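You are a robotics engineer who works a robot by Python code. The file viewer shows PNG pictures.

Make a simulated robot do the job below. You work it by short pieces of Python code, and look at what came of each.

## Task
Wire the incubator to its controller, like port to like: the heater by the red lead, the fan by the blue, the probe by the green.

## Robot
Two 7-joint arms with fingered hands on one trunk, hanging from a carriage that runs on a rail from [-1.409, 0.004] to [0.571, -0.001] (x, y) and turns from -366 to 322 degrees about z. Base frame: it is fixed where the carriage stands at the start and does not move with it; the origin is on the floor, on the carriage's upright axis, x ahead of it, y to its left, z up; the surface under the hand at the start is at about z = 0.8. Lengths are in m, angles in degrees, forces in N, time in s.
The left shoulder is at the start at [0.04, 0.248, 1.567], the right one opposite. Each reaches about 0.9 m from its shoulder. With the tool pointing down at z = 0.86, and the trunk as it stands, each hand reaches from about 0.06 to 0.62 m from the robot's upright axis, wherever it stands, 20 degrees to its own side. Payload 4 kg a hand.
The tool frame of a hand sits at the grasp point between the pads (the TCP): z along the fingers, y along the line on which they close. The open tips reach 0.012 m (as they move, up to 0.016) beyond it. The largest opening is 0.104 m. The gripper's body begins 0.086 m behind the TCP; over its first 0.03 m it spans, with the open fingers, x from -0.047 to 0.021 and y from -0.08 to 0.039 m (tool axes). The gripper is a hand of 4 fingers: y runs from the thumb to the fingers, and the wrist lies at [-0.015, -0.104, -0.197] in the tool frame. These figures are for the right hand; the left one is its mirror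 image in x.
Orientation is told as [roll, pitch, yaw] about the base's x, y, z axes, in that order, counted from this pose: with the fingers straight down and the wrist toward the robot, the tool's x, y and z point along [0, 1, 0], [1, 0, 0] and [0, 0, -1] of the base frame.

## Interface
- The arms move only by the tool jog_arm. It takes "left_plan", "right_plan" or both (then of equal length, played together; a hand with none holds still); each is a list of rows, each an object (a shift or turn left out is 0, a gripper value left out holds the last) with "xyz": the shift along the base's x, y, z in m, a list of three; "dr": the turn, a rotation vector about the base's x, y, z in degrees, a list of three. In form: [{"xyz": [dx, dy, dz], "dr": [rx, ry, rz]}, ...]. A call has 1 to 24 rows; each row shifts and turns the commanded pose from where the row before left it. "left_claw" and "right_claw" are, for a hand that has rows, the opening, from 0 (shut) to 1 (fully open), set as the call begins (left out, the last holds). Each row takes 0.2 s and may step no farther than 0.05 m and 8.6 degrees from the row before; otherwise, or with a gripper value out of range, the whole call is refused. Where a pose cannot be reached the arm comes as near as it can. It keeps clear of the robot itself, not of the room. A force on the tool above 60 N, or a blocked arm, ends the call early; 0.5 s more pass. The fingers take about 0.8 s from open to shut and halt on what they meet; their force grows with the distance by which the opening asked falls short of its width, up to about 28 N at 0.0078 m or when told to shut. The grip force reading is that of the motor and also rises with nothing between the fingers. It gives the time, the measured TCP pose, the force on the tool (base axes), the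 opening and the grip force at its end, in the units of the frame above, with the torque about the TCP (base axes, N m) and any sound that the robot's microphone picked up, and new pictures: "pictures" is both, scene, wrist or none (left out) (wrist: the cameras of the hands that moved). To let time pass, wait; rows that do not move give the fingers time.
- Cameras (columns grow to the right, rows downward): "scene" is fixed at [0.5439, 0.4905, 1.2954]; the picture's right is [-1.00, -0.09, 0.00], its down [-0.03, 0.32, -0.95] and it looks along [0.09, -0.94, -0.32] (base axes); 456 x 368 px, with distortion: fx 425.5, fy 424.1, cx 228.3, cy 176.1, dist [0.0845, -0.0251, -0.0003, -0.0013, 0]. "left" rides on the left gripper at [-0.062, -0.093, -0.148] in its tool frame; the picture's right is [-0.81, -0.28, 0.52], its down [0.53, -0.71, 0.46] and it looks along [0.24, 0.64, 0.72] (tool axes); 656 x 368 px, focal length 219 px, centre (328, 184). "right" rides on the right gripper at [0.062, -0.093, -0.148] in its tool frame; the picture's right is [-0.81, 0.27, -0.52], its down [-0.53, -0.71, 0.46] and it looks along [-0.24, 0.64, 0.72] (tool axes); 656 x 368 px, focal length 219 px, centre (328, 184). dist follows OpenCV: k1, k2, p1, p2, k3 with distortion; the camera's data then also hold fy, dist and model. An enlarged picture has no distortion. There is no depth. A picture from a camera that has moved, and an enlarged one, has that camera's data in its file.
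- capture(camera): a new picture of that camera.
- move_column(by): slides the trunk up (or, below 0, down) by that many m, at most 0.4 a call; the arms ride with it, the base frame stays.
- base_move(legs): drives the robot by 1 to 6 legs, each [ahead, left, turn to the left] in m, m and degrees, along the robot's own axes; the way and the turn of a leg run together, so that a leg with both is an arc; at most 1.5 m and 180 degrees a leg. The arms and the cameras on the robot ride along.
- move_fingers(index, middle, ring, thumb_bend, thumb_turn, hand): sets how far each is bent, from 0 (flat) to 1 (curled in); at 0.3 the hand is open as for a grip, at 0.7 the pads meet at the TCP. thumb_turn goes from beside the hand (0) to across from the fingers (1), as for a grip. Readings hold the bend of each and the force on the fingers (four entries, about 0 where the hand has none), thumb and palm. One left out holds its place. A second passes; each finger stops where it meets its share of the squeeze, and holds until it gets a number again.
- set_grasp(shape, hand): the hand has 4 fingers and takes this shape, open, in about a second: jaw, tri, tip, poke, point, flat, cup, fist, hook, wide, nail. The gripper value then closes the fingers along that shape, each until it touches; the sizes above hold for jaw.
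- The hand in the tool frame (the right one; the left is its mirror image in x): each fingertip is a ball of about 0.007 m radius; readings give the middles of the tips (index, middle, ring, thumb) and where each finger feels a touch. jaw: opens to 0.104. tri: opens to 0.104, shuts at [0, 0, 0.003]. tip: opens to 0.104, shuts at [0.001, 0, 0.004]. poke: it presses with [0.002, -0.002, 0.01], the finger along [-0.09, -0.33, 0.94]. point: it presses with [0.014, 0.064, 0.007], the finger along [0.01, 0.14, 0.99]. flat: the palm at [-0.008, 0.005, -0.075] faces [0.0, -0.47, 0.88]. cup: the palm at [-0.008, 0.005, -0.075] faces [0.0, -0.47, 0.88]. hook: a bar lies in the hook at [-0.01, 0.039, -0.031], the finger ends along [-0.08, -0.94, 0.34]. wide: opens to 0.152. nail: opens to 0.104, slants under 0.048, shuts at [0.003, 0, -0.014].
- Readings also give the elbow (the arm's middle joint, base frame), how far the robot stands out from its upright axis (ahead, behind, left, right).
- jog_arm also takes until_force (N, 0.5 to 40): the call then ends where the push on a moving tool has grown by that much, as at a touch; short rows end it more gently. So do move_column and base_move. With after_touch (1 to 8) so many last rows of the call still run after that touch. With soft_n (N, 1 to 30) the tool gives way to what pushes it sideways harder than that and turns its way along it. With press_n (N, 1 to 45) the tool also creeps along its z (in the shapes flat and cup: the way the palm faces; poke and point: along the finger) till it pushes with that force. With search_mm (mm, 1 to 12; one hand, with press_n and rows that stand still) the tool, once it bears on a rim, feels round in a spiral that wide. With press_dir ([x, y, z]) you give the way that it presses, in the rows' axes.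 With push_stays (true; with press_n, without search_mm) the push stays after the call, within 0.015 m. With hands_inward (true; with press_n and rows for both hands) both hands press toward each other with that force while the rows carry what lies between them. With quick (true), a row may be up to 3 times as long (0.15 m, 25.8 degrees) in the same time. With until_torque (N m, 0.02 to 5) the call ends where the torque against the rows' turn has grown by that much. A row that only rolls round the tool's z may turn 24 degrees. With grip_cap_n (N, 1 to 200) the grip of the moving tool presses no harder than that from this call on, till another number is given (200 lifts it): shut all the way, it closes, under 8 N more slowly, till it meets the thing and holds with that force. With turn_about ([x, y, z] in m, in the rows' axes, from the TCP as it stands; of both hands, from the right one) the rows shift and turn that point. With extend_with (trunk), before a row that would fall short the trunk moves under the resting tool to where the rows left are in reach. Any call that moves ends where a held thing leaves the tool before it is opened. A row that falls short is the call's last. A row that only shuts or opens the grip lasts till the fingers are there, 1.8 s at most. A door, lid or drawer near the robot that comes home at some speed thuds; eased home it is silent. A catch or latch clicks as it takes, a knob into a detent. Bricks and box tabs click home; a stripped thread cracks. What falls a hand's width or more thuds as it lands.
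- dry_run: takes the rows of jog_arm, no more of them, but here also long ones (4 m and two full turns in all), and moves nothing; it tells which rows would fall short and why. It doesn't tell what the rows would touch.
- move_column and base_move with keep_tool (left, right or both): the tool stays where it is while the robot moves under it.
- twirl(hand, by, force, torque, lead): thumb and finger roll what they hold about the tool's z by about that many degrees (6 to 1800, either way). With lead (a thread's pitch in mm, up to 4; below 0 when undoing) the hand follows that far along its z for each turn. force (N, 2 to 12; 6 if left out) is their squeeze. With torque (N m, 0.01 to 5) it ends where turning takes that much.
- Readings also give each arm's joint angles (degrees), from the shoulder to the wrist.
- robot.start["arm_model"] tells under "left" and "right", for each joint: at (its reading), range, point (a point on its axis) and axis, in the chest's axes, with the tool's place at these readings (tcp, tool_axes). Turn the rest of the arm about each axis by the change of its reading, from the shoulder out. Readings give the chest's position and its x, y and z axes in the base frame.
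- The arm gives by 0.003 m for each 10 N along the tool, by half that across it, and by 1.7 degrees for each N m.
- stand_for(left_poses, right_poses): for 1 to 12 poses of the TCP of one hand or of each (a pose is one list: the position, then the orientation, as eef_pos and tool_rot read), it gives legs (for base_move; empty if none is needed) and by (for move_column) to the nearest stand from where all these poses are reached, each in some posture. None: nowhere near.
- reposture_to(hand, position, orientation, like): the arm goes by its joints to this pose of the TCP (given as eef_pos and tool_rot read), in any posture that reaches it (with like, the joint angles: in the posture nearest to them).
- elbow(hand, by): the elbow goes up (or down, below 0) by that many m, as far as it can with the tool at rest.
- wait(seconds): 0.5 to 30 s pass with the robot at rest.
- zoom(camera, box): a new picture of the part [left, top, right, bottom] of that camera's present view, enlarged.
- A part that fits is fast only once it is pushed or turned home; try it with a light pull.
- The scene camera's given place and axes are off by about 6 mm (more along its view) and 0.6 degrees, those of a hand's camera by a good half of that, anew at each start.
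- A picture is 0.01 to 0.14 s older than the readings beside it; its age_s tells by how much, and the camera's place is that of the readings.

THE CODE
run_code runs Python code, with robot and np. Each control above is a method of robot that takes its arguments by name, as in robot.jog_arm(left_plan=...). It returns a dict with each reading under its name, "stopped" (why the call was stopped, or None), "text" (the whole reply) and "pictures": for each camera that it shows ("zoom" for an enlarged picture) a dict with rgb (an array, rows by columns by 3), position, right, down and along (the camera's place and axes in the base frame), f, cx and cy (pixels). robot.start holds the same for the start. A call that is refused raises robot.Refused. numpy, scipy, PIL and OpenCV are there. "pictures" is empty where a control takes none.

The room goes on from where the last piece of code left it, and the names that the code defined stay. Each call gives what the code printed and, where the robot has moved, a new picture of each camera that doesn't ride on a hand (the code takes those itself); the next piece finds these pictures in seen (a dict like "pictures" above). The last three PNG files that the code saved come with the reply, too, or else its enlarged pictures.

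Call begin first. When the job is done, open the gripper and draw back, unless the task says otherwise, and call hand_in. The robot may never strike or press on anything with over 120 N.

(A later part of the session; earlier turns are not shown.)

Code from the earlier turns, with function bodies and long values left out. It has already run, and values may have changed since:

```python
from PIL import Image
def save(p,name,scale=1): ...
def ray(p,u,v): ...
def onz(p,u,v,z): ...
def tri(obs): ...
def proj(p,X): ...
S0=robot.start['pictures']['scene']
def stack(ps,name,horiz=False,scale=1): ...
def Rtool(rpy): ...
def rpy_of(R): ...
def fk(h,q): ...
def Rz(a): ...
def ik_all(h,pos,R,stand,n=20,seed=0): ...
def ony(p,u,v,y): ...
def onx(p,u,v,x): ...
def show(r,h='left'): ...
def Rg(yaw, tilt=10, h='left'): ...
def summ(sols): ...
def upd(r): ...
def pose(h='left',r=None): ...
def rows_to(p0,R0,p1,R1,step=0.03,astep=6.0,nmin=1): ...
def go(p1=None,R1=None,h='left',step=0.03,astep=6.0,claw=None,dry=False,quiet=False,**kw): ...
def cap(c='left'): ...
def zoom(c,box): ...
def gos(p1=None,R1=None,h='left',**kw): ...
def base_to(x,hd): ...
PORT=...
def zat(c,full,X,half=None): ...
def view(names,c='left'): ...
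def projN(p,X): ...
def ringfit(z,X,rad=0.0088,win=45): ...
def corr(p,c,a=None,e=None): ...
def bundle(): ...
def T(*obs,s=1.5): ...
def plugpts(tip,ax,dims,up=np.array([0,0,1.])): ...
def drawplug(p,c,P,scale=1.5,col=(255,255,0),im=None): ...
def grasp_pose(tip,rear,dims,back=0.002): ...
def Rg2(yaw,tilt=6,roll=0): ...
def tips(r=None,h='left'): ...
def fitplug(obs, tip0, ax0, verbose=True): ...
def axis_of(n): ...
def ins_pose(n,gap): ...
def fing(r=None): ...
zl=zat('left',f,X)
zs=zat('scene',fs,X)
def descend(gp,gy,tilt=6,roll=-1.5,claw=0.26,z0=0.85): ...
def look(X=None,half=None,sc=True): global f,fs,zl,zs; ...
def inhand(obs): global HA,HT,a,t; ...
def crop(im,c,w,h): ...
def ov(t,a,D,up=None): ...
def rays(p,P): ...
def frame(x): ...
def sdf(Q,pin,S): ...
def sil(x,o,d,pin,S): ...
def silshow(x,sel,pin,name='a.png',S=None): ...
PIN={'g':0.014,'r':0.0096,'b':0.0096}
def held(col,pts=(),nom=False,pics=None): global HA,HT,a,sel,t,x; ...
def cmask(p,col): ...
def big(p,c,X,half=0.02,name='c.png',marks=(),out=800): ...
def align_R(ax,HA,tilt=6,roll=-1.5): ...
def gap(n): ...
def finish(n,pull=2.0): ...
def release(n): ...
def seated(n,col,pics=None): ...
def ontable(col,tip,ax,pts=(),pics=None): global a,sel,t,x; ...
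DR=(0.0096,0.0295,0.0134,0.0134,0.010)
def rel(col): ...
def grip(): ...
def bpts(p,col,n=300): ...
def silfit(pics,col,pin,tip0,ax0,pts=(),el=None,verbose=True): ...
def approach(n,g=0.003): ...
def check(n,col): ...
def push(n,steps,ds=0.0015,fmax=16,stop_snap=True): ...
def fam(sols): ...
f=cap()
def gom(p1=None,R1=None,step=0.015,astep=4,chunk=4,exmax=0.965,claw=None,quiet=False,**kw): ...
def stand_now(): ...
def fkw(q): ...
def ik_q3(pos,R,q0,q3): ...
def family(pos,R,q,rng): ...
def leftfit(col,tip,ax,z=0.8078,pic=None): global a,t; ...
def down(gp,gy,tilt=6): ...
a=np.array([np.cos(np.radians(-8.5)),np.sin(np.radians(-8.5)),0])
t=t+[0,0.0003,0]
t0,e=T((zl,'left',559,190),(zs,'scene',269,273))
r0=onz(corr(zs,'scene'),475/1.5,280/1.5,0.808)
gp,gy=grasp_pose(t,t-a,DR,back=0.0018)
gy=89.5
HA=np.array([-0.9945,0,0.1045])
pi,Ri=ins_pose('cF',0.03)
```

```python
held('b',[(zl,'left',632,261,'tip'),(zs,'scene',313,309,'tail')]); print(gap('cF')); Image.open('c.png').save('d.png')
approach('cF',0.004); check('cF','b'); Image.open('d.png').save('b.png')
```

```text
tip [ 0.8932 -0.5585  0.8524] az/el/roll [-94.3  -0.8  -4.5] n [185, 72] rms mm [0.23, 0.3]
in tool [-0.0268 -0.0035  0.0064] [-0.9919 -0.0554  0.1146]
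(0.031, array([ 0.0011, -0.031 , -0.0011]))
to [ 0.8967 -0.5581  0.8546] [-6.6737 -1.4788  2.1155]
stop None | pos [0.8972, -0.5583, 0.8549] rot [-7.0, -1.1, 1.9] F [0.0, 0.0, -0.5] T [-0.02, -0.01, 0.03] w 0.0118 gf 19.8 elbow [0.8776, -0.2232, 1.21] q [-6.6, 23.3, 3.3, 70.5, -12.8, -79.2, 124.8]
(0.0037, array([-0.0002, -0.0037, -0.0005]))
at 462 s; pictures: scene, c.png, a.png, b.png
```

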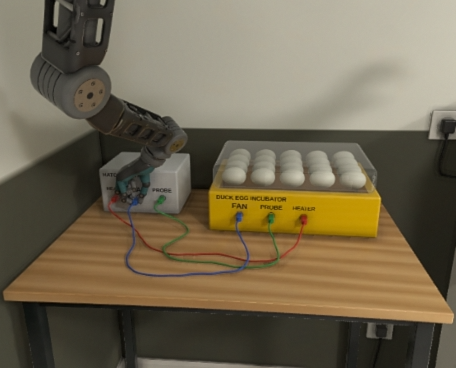

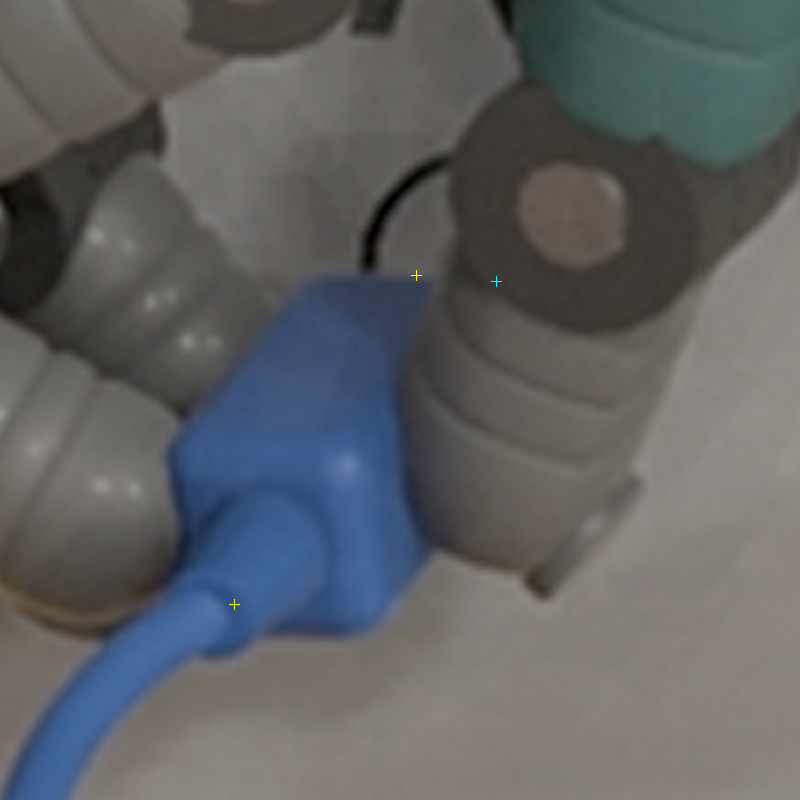

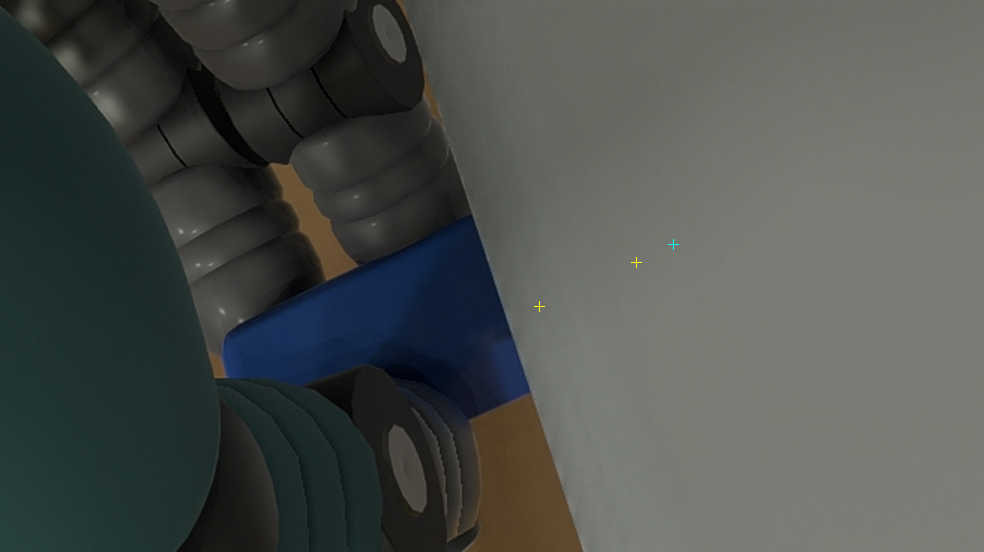

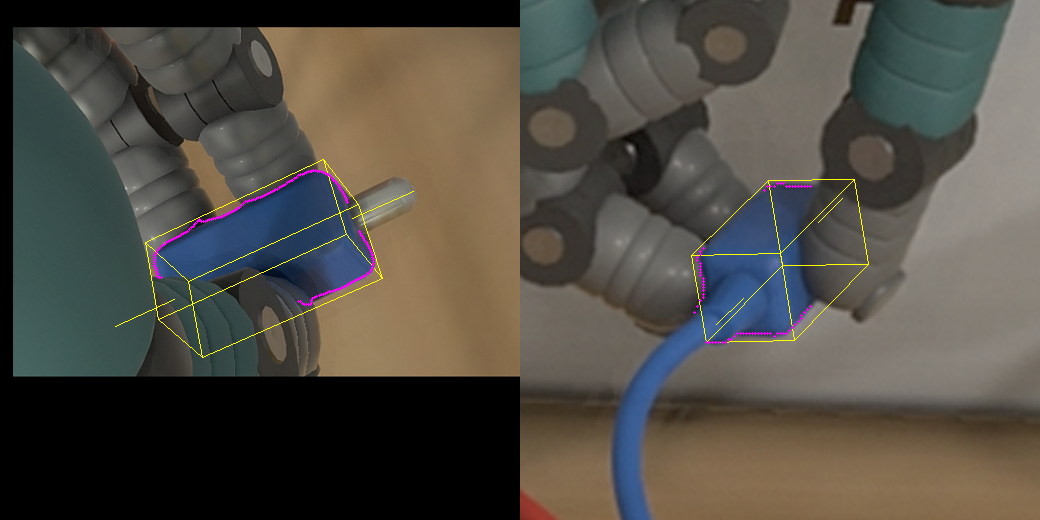

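```python
upd(robot.jog_arm(left_plan=[{'xyz':[-0.0012,0,0.0005],'dr':[0.5,0,0.6]},{},{}])); print(gap('cF'))
ok=push('cF',18,fmax=15); fing(); check('cF','b')
```

```text
(0.0038, array([ 0.0005, -0.0038, -0.0001]))
0 depth -0.0016 off [0.0001 0.0005] F [-0.12  0.24 -0.4 ] tipx [-0.0068, 0.0087, 0.0004] w 0.012 [] 
1 depth -0.002 off [ 0.0012 -0.0003] F [ 0.26 -0.18  0.15] tipx [-0.0068, 0.0087, 0.0004] w 0.012 [] 
2 depth 0.0012 off [0.0016 0.002 ] F [-0.05  0.23  0.07] tipx [-0.0066, 0.0087, 0.001] w 0.012 [] 
3 depth 0.0016 off [0.0012 0.0016] F [-0.71  1.38 -0.15] tipx [-0.0066, 0.0087, 0.001] w 0.012 [] 
4 depth 0.0029 off [0.0015 0.0013] F [-0.72  2.54 -0.17] tipx [-0.0066, 0.0087, 0.001] w 0.012 [] 
5 depth 0.0034 off [0.0014 0.0016] F [-0.91  3.24  0.72] tipx [-0.0066, 0.0087, 0.001] w 0.012 [] 
6 depth 0.0041 off [0.0009 0.0016] F [-0.19  4.5   0.82] tipx [-0.0066, 0.0087, 0.001] w 0.0122 [] 
7 depth 0.0059 off [0.0006 0.0025] F [0.39 5.1  0.85] tipx [-0.0091, 0.0089, 0.0019] w 0.012 [] 
8 depth 0.006 off [0.0001 0.0023] F [ 0.23  5.99 -0.22] tipx [-0.0091, 0.0094, 0.0008] w 0.0116 [] 
9 depth 0.0063 off [0.0002 0.003 ] F [0.25 7.14 0.87] tipx [-0.0091, 0.0094, 0.0008] w 0.0116 [] 
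10 depth 0.0063 off [0.0008 0.0021] F [0.27 9.   1.32] tipx [-0.0091, 0.0094, -0.0007] w 0.0117 [] 
11 depth 0.0064 off [0.0009 0.0027] F [-0.86 10.88  1.59] tipx [-0.0091, 0.0094, -0.0007] w 0.0117 [] 
12 depth 0.0102 off [0.0002 0.0026] F [-0.73 10.32  2.24] tipx [-0.0091, 0.0094, -0.0007] w 0.012 ['heard: snap'] 
  w 0.012 gf 20.2 tips [[-0.0091, 0.0107, 0.0034], [0.0094, 0.0122, 0.0035], [-0.0007, -0.0119, 0.0017]] ff [8.0, 8.5, 17.6] touch [[-0.0094, 0.0058, 0.003], [0.0089, 0.0083, 0.0029], None, [-0.0003, -0.0071, 0.0018]] bend [0.68, 0.67, 1.0, 0.66, 1.0]
at 478 s; pictures: scene, b.png, c.png, a.png
```

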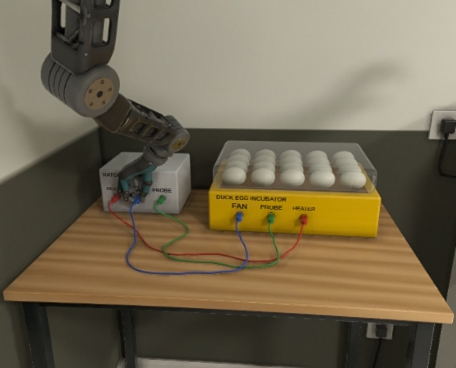

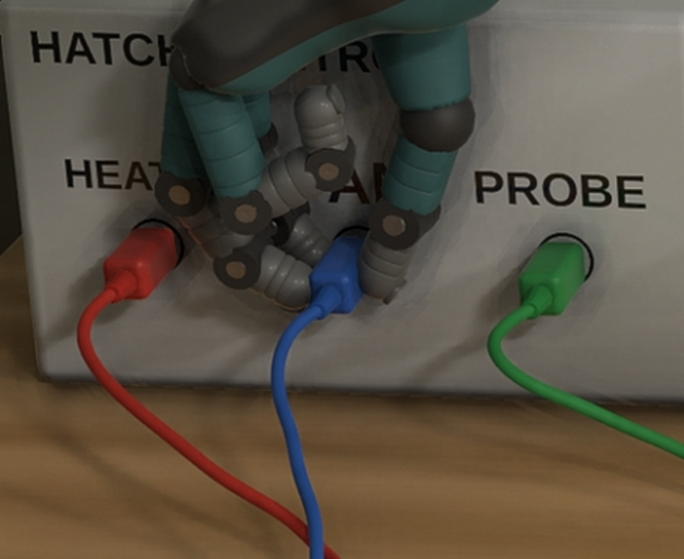

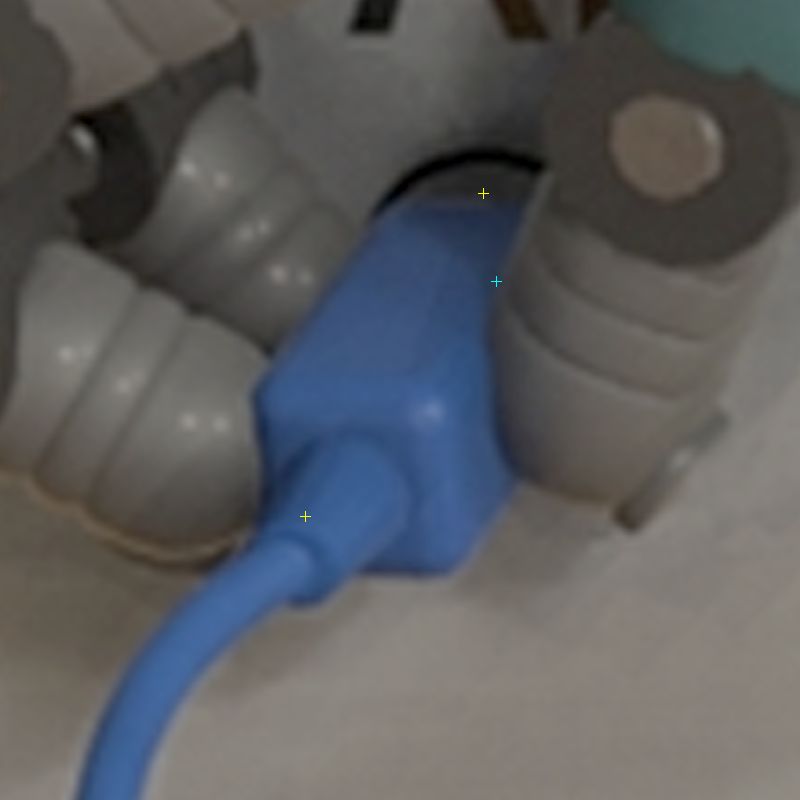

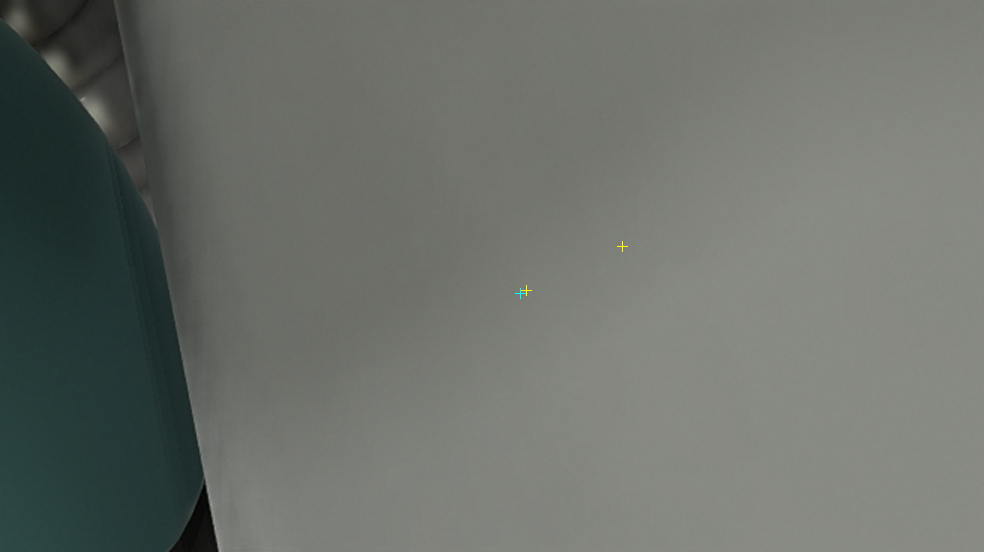

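```python
upd(robot.jog_arm(left_plan=[{'xyz':[0,0,0.0015]},{}]))
push('cF',1,stop_snap=False); finish('cF',1.0); release('cF')
gom([0.93,-0.528,0.94],Rg2(0,6,0),chunk=3,step=0.01,until_force=5)
f=cap(); print(corr(f,'left')['position'])
zz=[zat('left',f,PORT[n]+[0,0.01,0]) for n in('cH','cF','cP')]; stack([z for z in zz if z is not None],'a.png'); save(f,'b.png',1.5)
```

```text
0 depth 0.0106 off [-0.0001  0.0008] F [-1.16  9.77  0.98] tipx [-0.0091, 0.0094, 0.0005] w 0.0114 [] 
 back 0 depth 0.0106 F [-1.29  8.58  0.52] []
 back 1 depth 0.0106 F [-1.52  7.06 -0.12] []
 back 2 depth 0.0089 F [-1.12  4.67 -1.73] []
 back 3 depth 0.0092 F [-0.66  3.27 -1.24] []
 back 4 depth 0.0091 F [-1.78  2.16 -1.34] []
 back 5 depth 0.009 F [-1.8   0.35 -2.34] []
 back 6 depth 0.0087 F [-1.88 -1.86 -3.32] []
F [-2.48, 0.62, -2.22] (-0.009, array([ 0.0012,  0.009 , -0.0004]))
  w 0.0281 gf 0.1 tips [[-0.0078, 0.0212, 0.0043], [0.0101, 0.021, 0.0037], [-0.0004, -0.0219, 0.0032]] ff [0.0, 0.1, 0.0] touch None bend [0.59, 0.6, 0.95, 0.59, 1.0]
stop None | pos [0.8948, -0.4979, 0.9143] rot [-6.5, -1.3, 2.3] F [0.5, -0.9, 0.0] T [-0.01, -0.02, -0.02] w 0.0281 gf 0.0 elbow [0.9168, -0.1569, 1.2219] q [-21.4, 23.4, 7.0, 94.4, -10.9, -90.4, 124.7]
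stop None | pos [0.9322, -0.5271, 0.9388] rot [-6.0, -0.2, 0.4] F [0.3, 0.0, 0.7] T [0.02, 0.0, 0.0] w 0.0281 gf 0.1 elbow [0.9364, -0.1702, 1.235] q [-22.0, 27.4, 12.4, 94.8, -5.8, -89.0, 118.0]
[ 0.8412 -0.5754  1.0924]
at 498 s; pictures: scene, a.png, b.png
```

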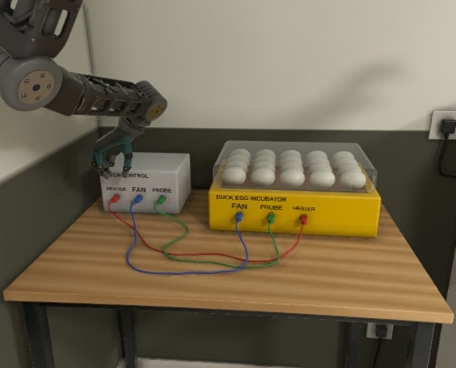

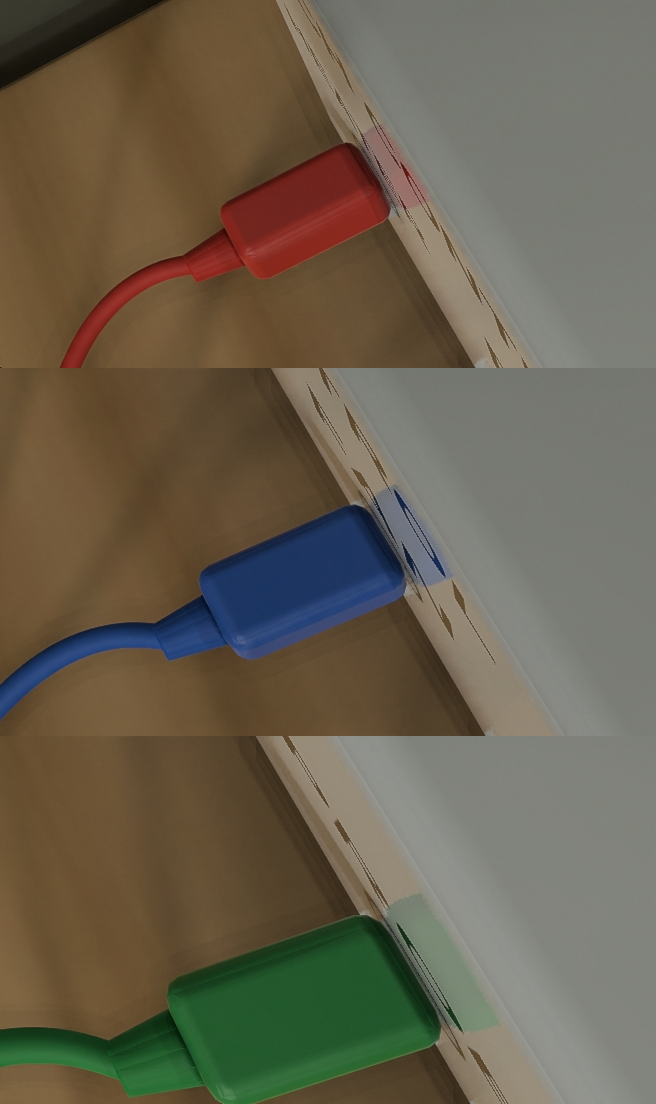

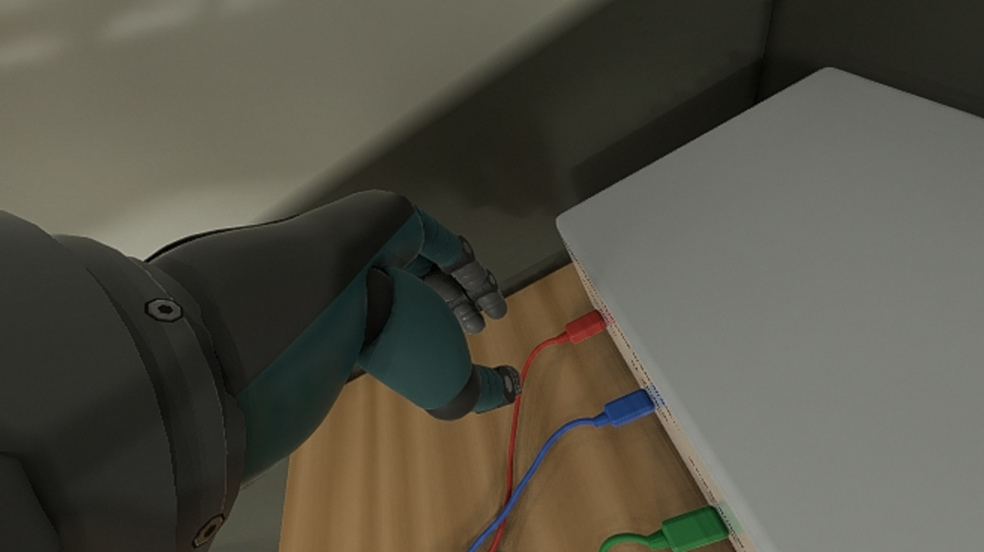

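```python
gom([0.80,-0.435,0.945],Rg2(0,6,0),chunk=3,step=0.012)
o=upd(robot.move_column(by=0.11,until_force=8)); show(o)
base_to(0.455,-120)
f=cap(); print(corr(f,'left')['position'])
zz=[zat('left',f,PORT[n]+[0,0.01,0]) for n in('iF','iP','iH')]; stack([z for z in zz if z is not None],'a.png')
upd(robot.jog_arm(left_plan=[{}]*5,right_plan=[{}]*5,left_claw=1.0,right_claw=1.0))
o=upd(robot.wait(seconds=3)); show(o); show(o,'right')
z1=zoom('scene',[92,165,202,235]); z2=zoom('scene',[215,185,325,255]); stack([z1,z2],'b.png',scale=2)
fs=cap('scene'); d=np.abs(fs['rgb'].astype(float)-S0['rgb'].astype(float)).mean(2)
stack([fs['rgb'],np.repeat(np.clip(d*4,0,255)[...,None],3,2).astype('uint8')],'c.png',True,1.5)
```

```text
stop None | pos [0.8008, -0.4347, 0.9441] rot [-6.0, 0.1, 0.1] F [-0.5, 0.1, 0.6] T [0.0, 0.0, -0.01] w 0.0281 gf 0.1 elbow [0.8993, -0.1187, 1.2141] q [-25.2, 17.7, -1.5, 109.0, -17.1, -101.2, 128.5]
stop None | pos [0.7995, -0.4349, 1.055] rot [-6.0, 0.1, 0.1] F [0.2, 0.1, 0.1] T [0.02, 0.0, 0.02] w 0.0281 gf 0.1 elbow [0.8998, -0.1217, 1.3257] q [-25.1, 17.9, -1.7, 108.8, -16.9, -101.2, 128.7]
None [0.4549, -0.0004, 1.6178] [0.4561, 0.0, -120.5] R [-0.1181, -0.2936, 1.5113] [-0.0728, 0.2251, 1.6665]
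stop None | pos [0.6863, -0.4353, 1.0543] rot [-6.0, 0.1, 0.1] F [-0.1, 0.2, 0.3] T [-0.01, 0.02, -0.01] w 0.0281 gf 0.1 elbow [0.7861, -0.1217, 1.326] q [-25.1, 17.9, -1.7, 108.9, -16.9, -101.3, 128.6]
[ 0.5962 -0.4821  1.2078]
stop None | pos [0.6855, -0.4346, 1.0545] rot [-6.0, 0.1, 0.1] F [0.4, -0.2, 0.0] T [0.01, -0.03, 0.02] w 0.0969 gf 0.0 elbow [0.7863, -0.1228, 1.3248] q [-25.1, 17.9, -1.7, 108.9, -16.9, -101.3, 128.6]
stop None | pos [-0.1191, -0.2926, 1.5095] rot [-0.3, -59.7, -119.4] F [-0.1, 0.1, 0.7] T [0.0, -0.01, -0.01] w 0.0981 gf 0.1 elbow [-0.0705, 0.2265, 1.668] q [-1.2, 100.8, -21.9, 134.9, -38.8, -52.6, 127.1]
at 523 s; pictures: scene, a.png, b.png, c.png
```

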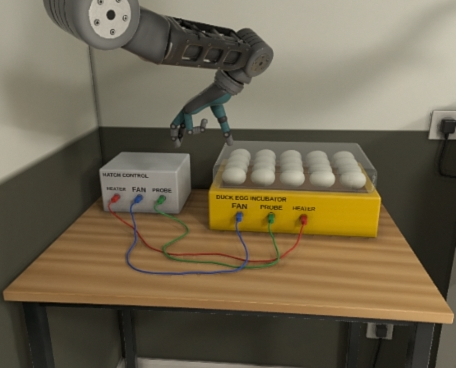

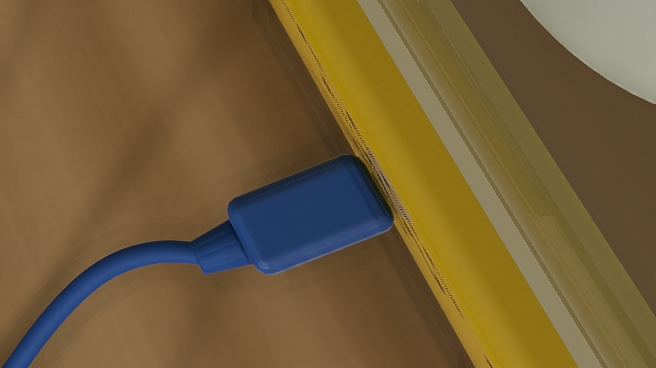

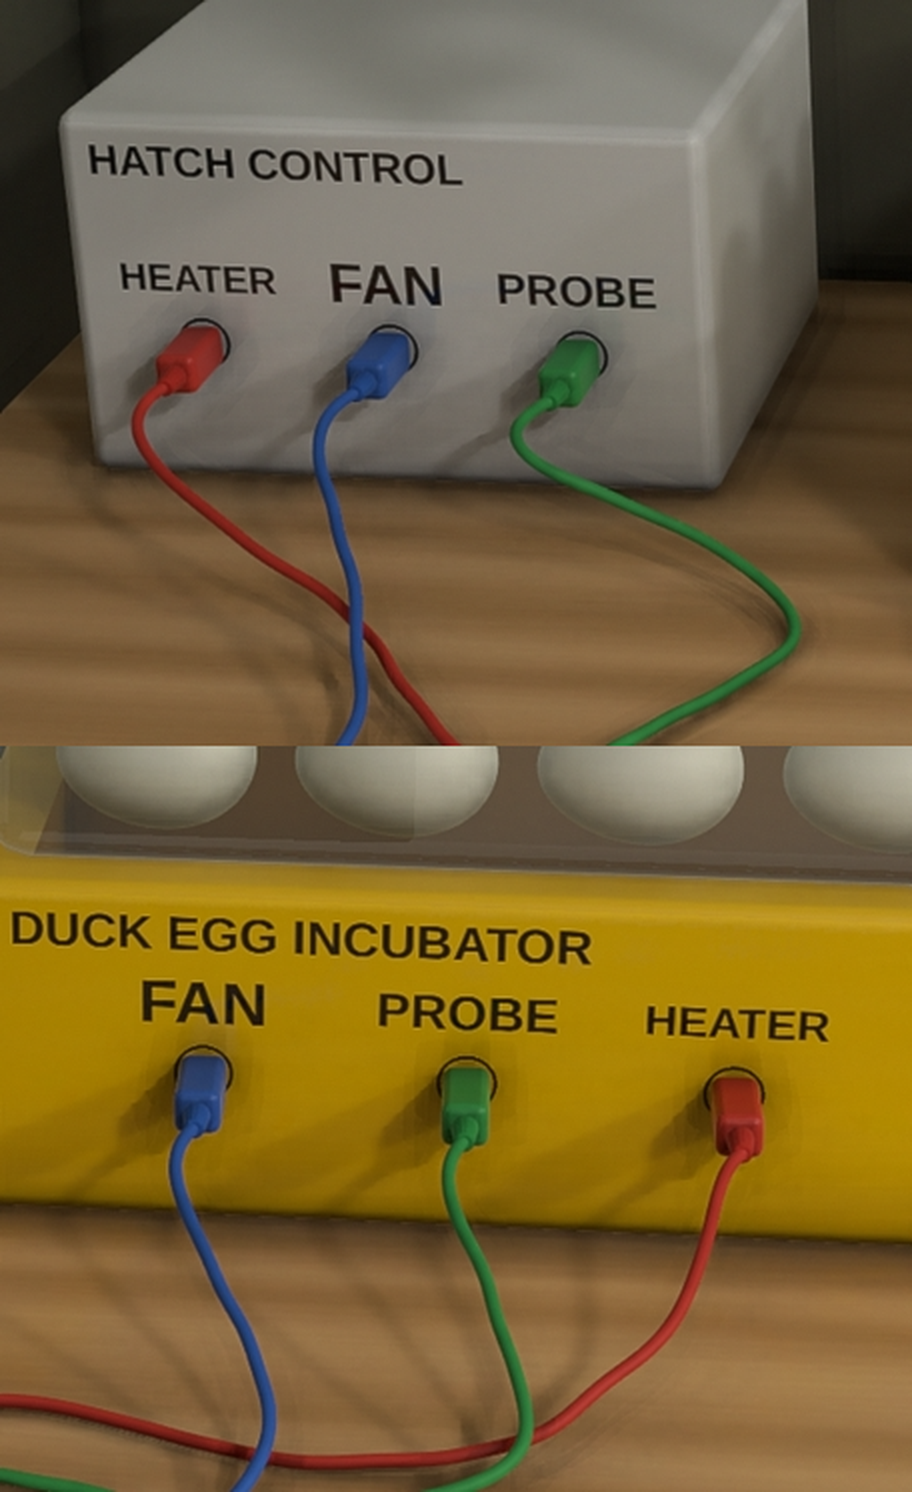

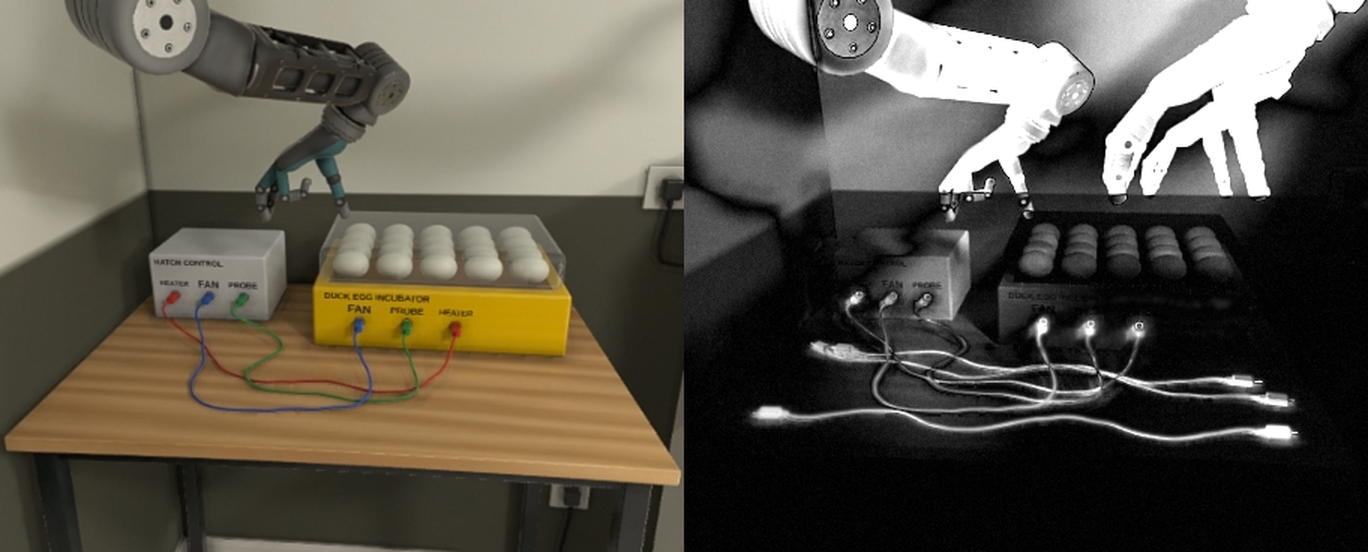

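```python
gom([0.56,-0.435,1.06],Rg2(-8,6,0),chunk=4,step=0.015,until_force=5)
f=cap(); print(corr(f,'left')['position'])
zz=[zat('left',f,PORT[n]+[0,0.01,0]) for n in('iF','iP','iH')]; stack([z for z in zz if z is not None],'a.png')
gom([0.58,-0.37,1.10],Rg2(-25,6,0),chunk=4,step=0.015)
```

```text
stop None | pos [0.5609, -0.4356, 1.0614] rot [-6.0, -0.2, -8.0] F [0.3, 0.8, 0.3] T [-0.01, 0.06, -0.01] w 0.0969 gf 0.1 elbow [0.7186, -0.1477, 1.3017] q [-13.6, 11.5, -15.8, 103.8, -25.6, -107.0, 127.9]
[ 0.4642 -0.4705  1.2137]
stop None | pos [0.5791, -0.368, 1.098] rot [-5.8, 0.3, -24.8] F [0.9, 0.6, -0.4] T [-0.01, -0.01, 0.03] w 0.0969 gf 0.1 elbow [0.7984, -0.1085, 1.3344] q [-28.2, 20.6, -21.5, 122.4, -27.3, -104.4, 122.1]
at 536 s; pictures: scene, a.png
```

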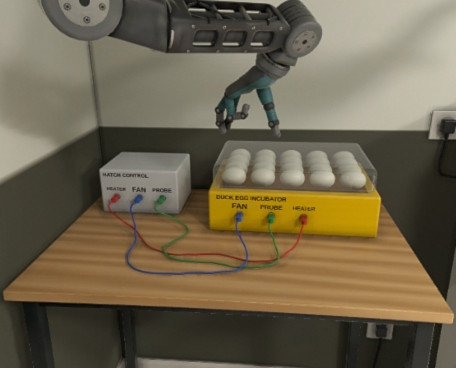

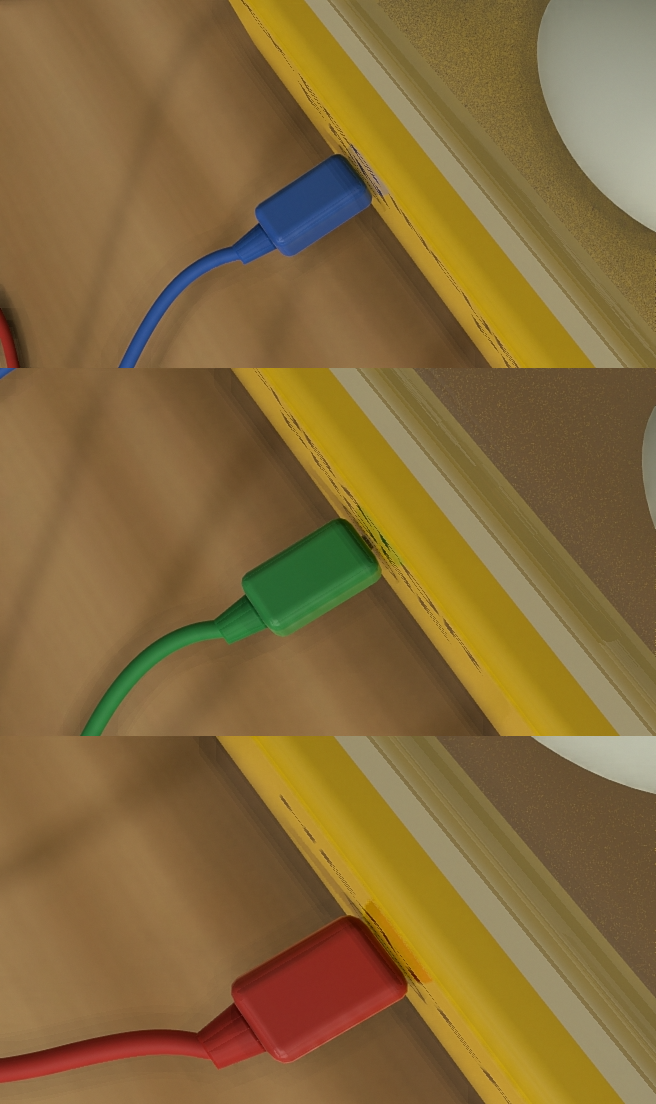

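Request:
hand_in()

```text
Handed in.
```

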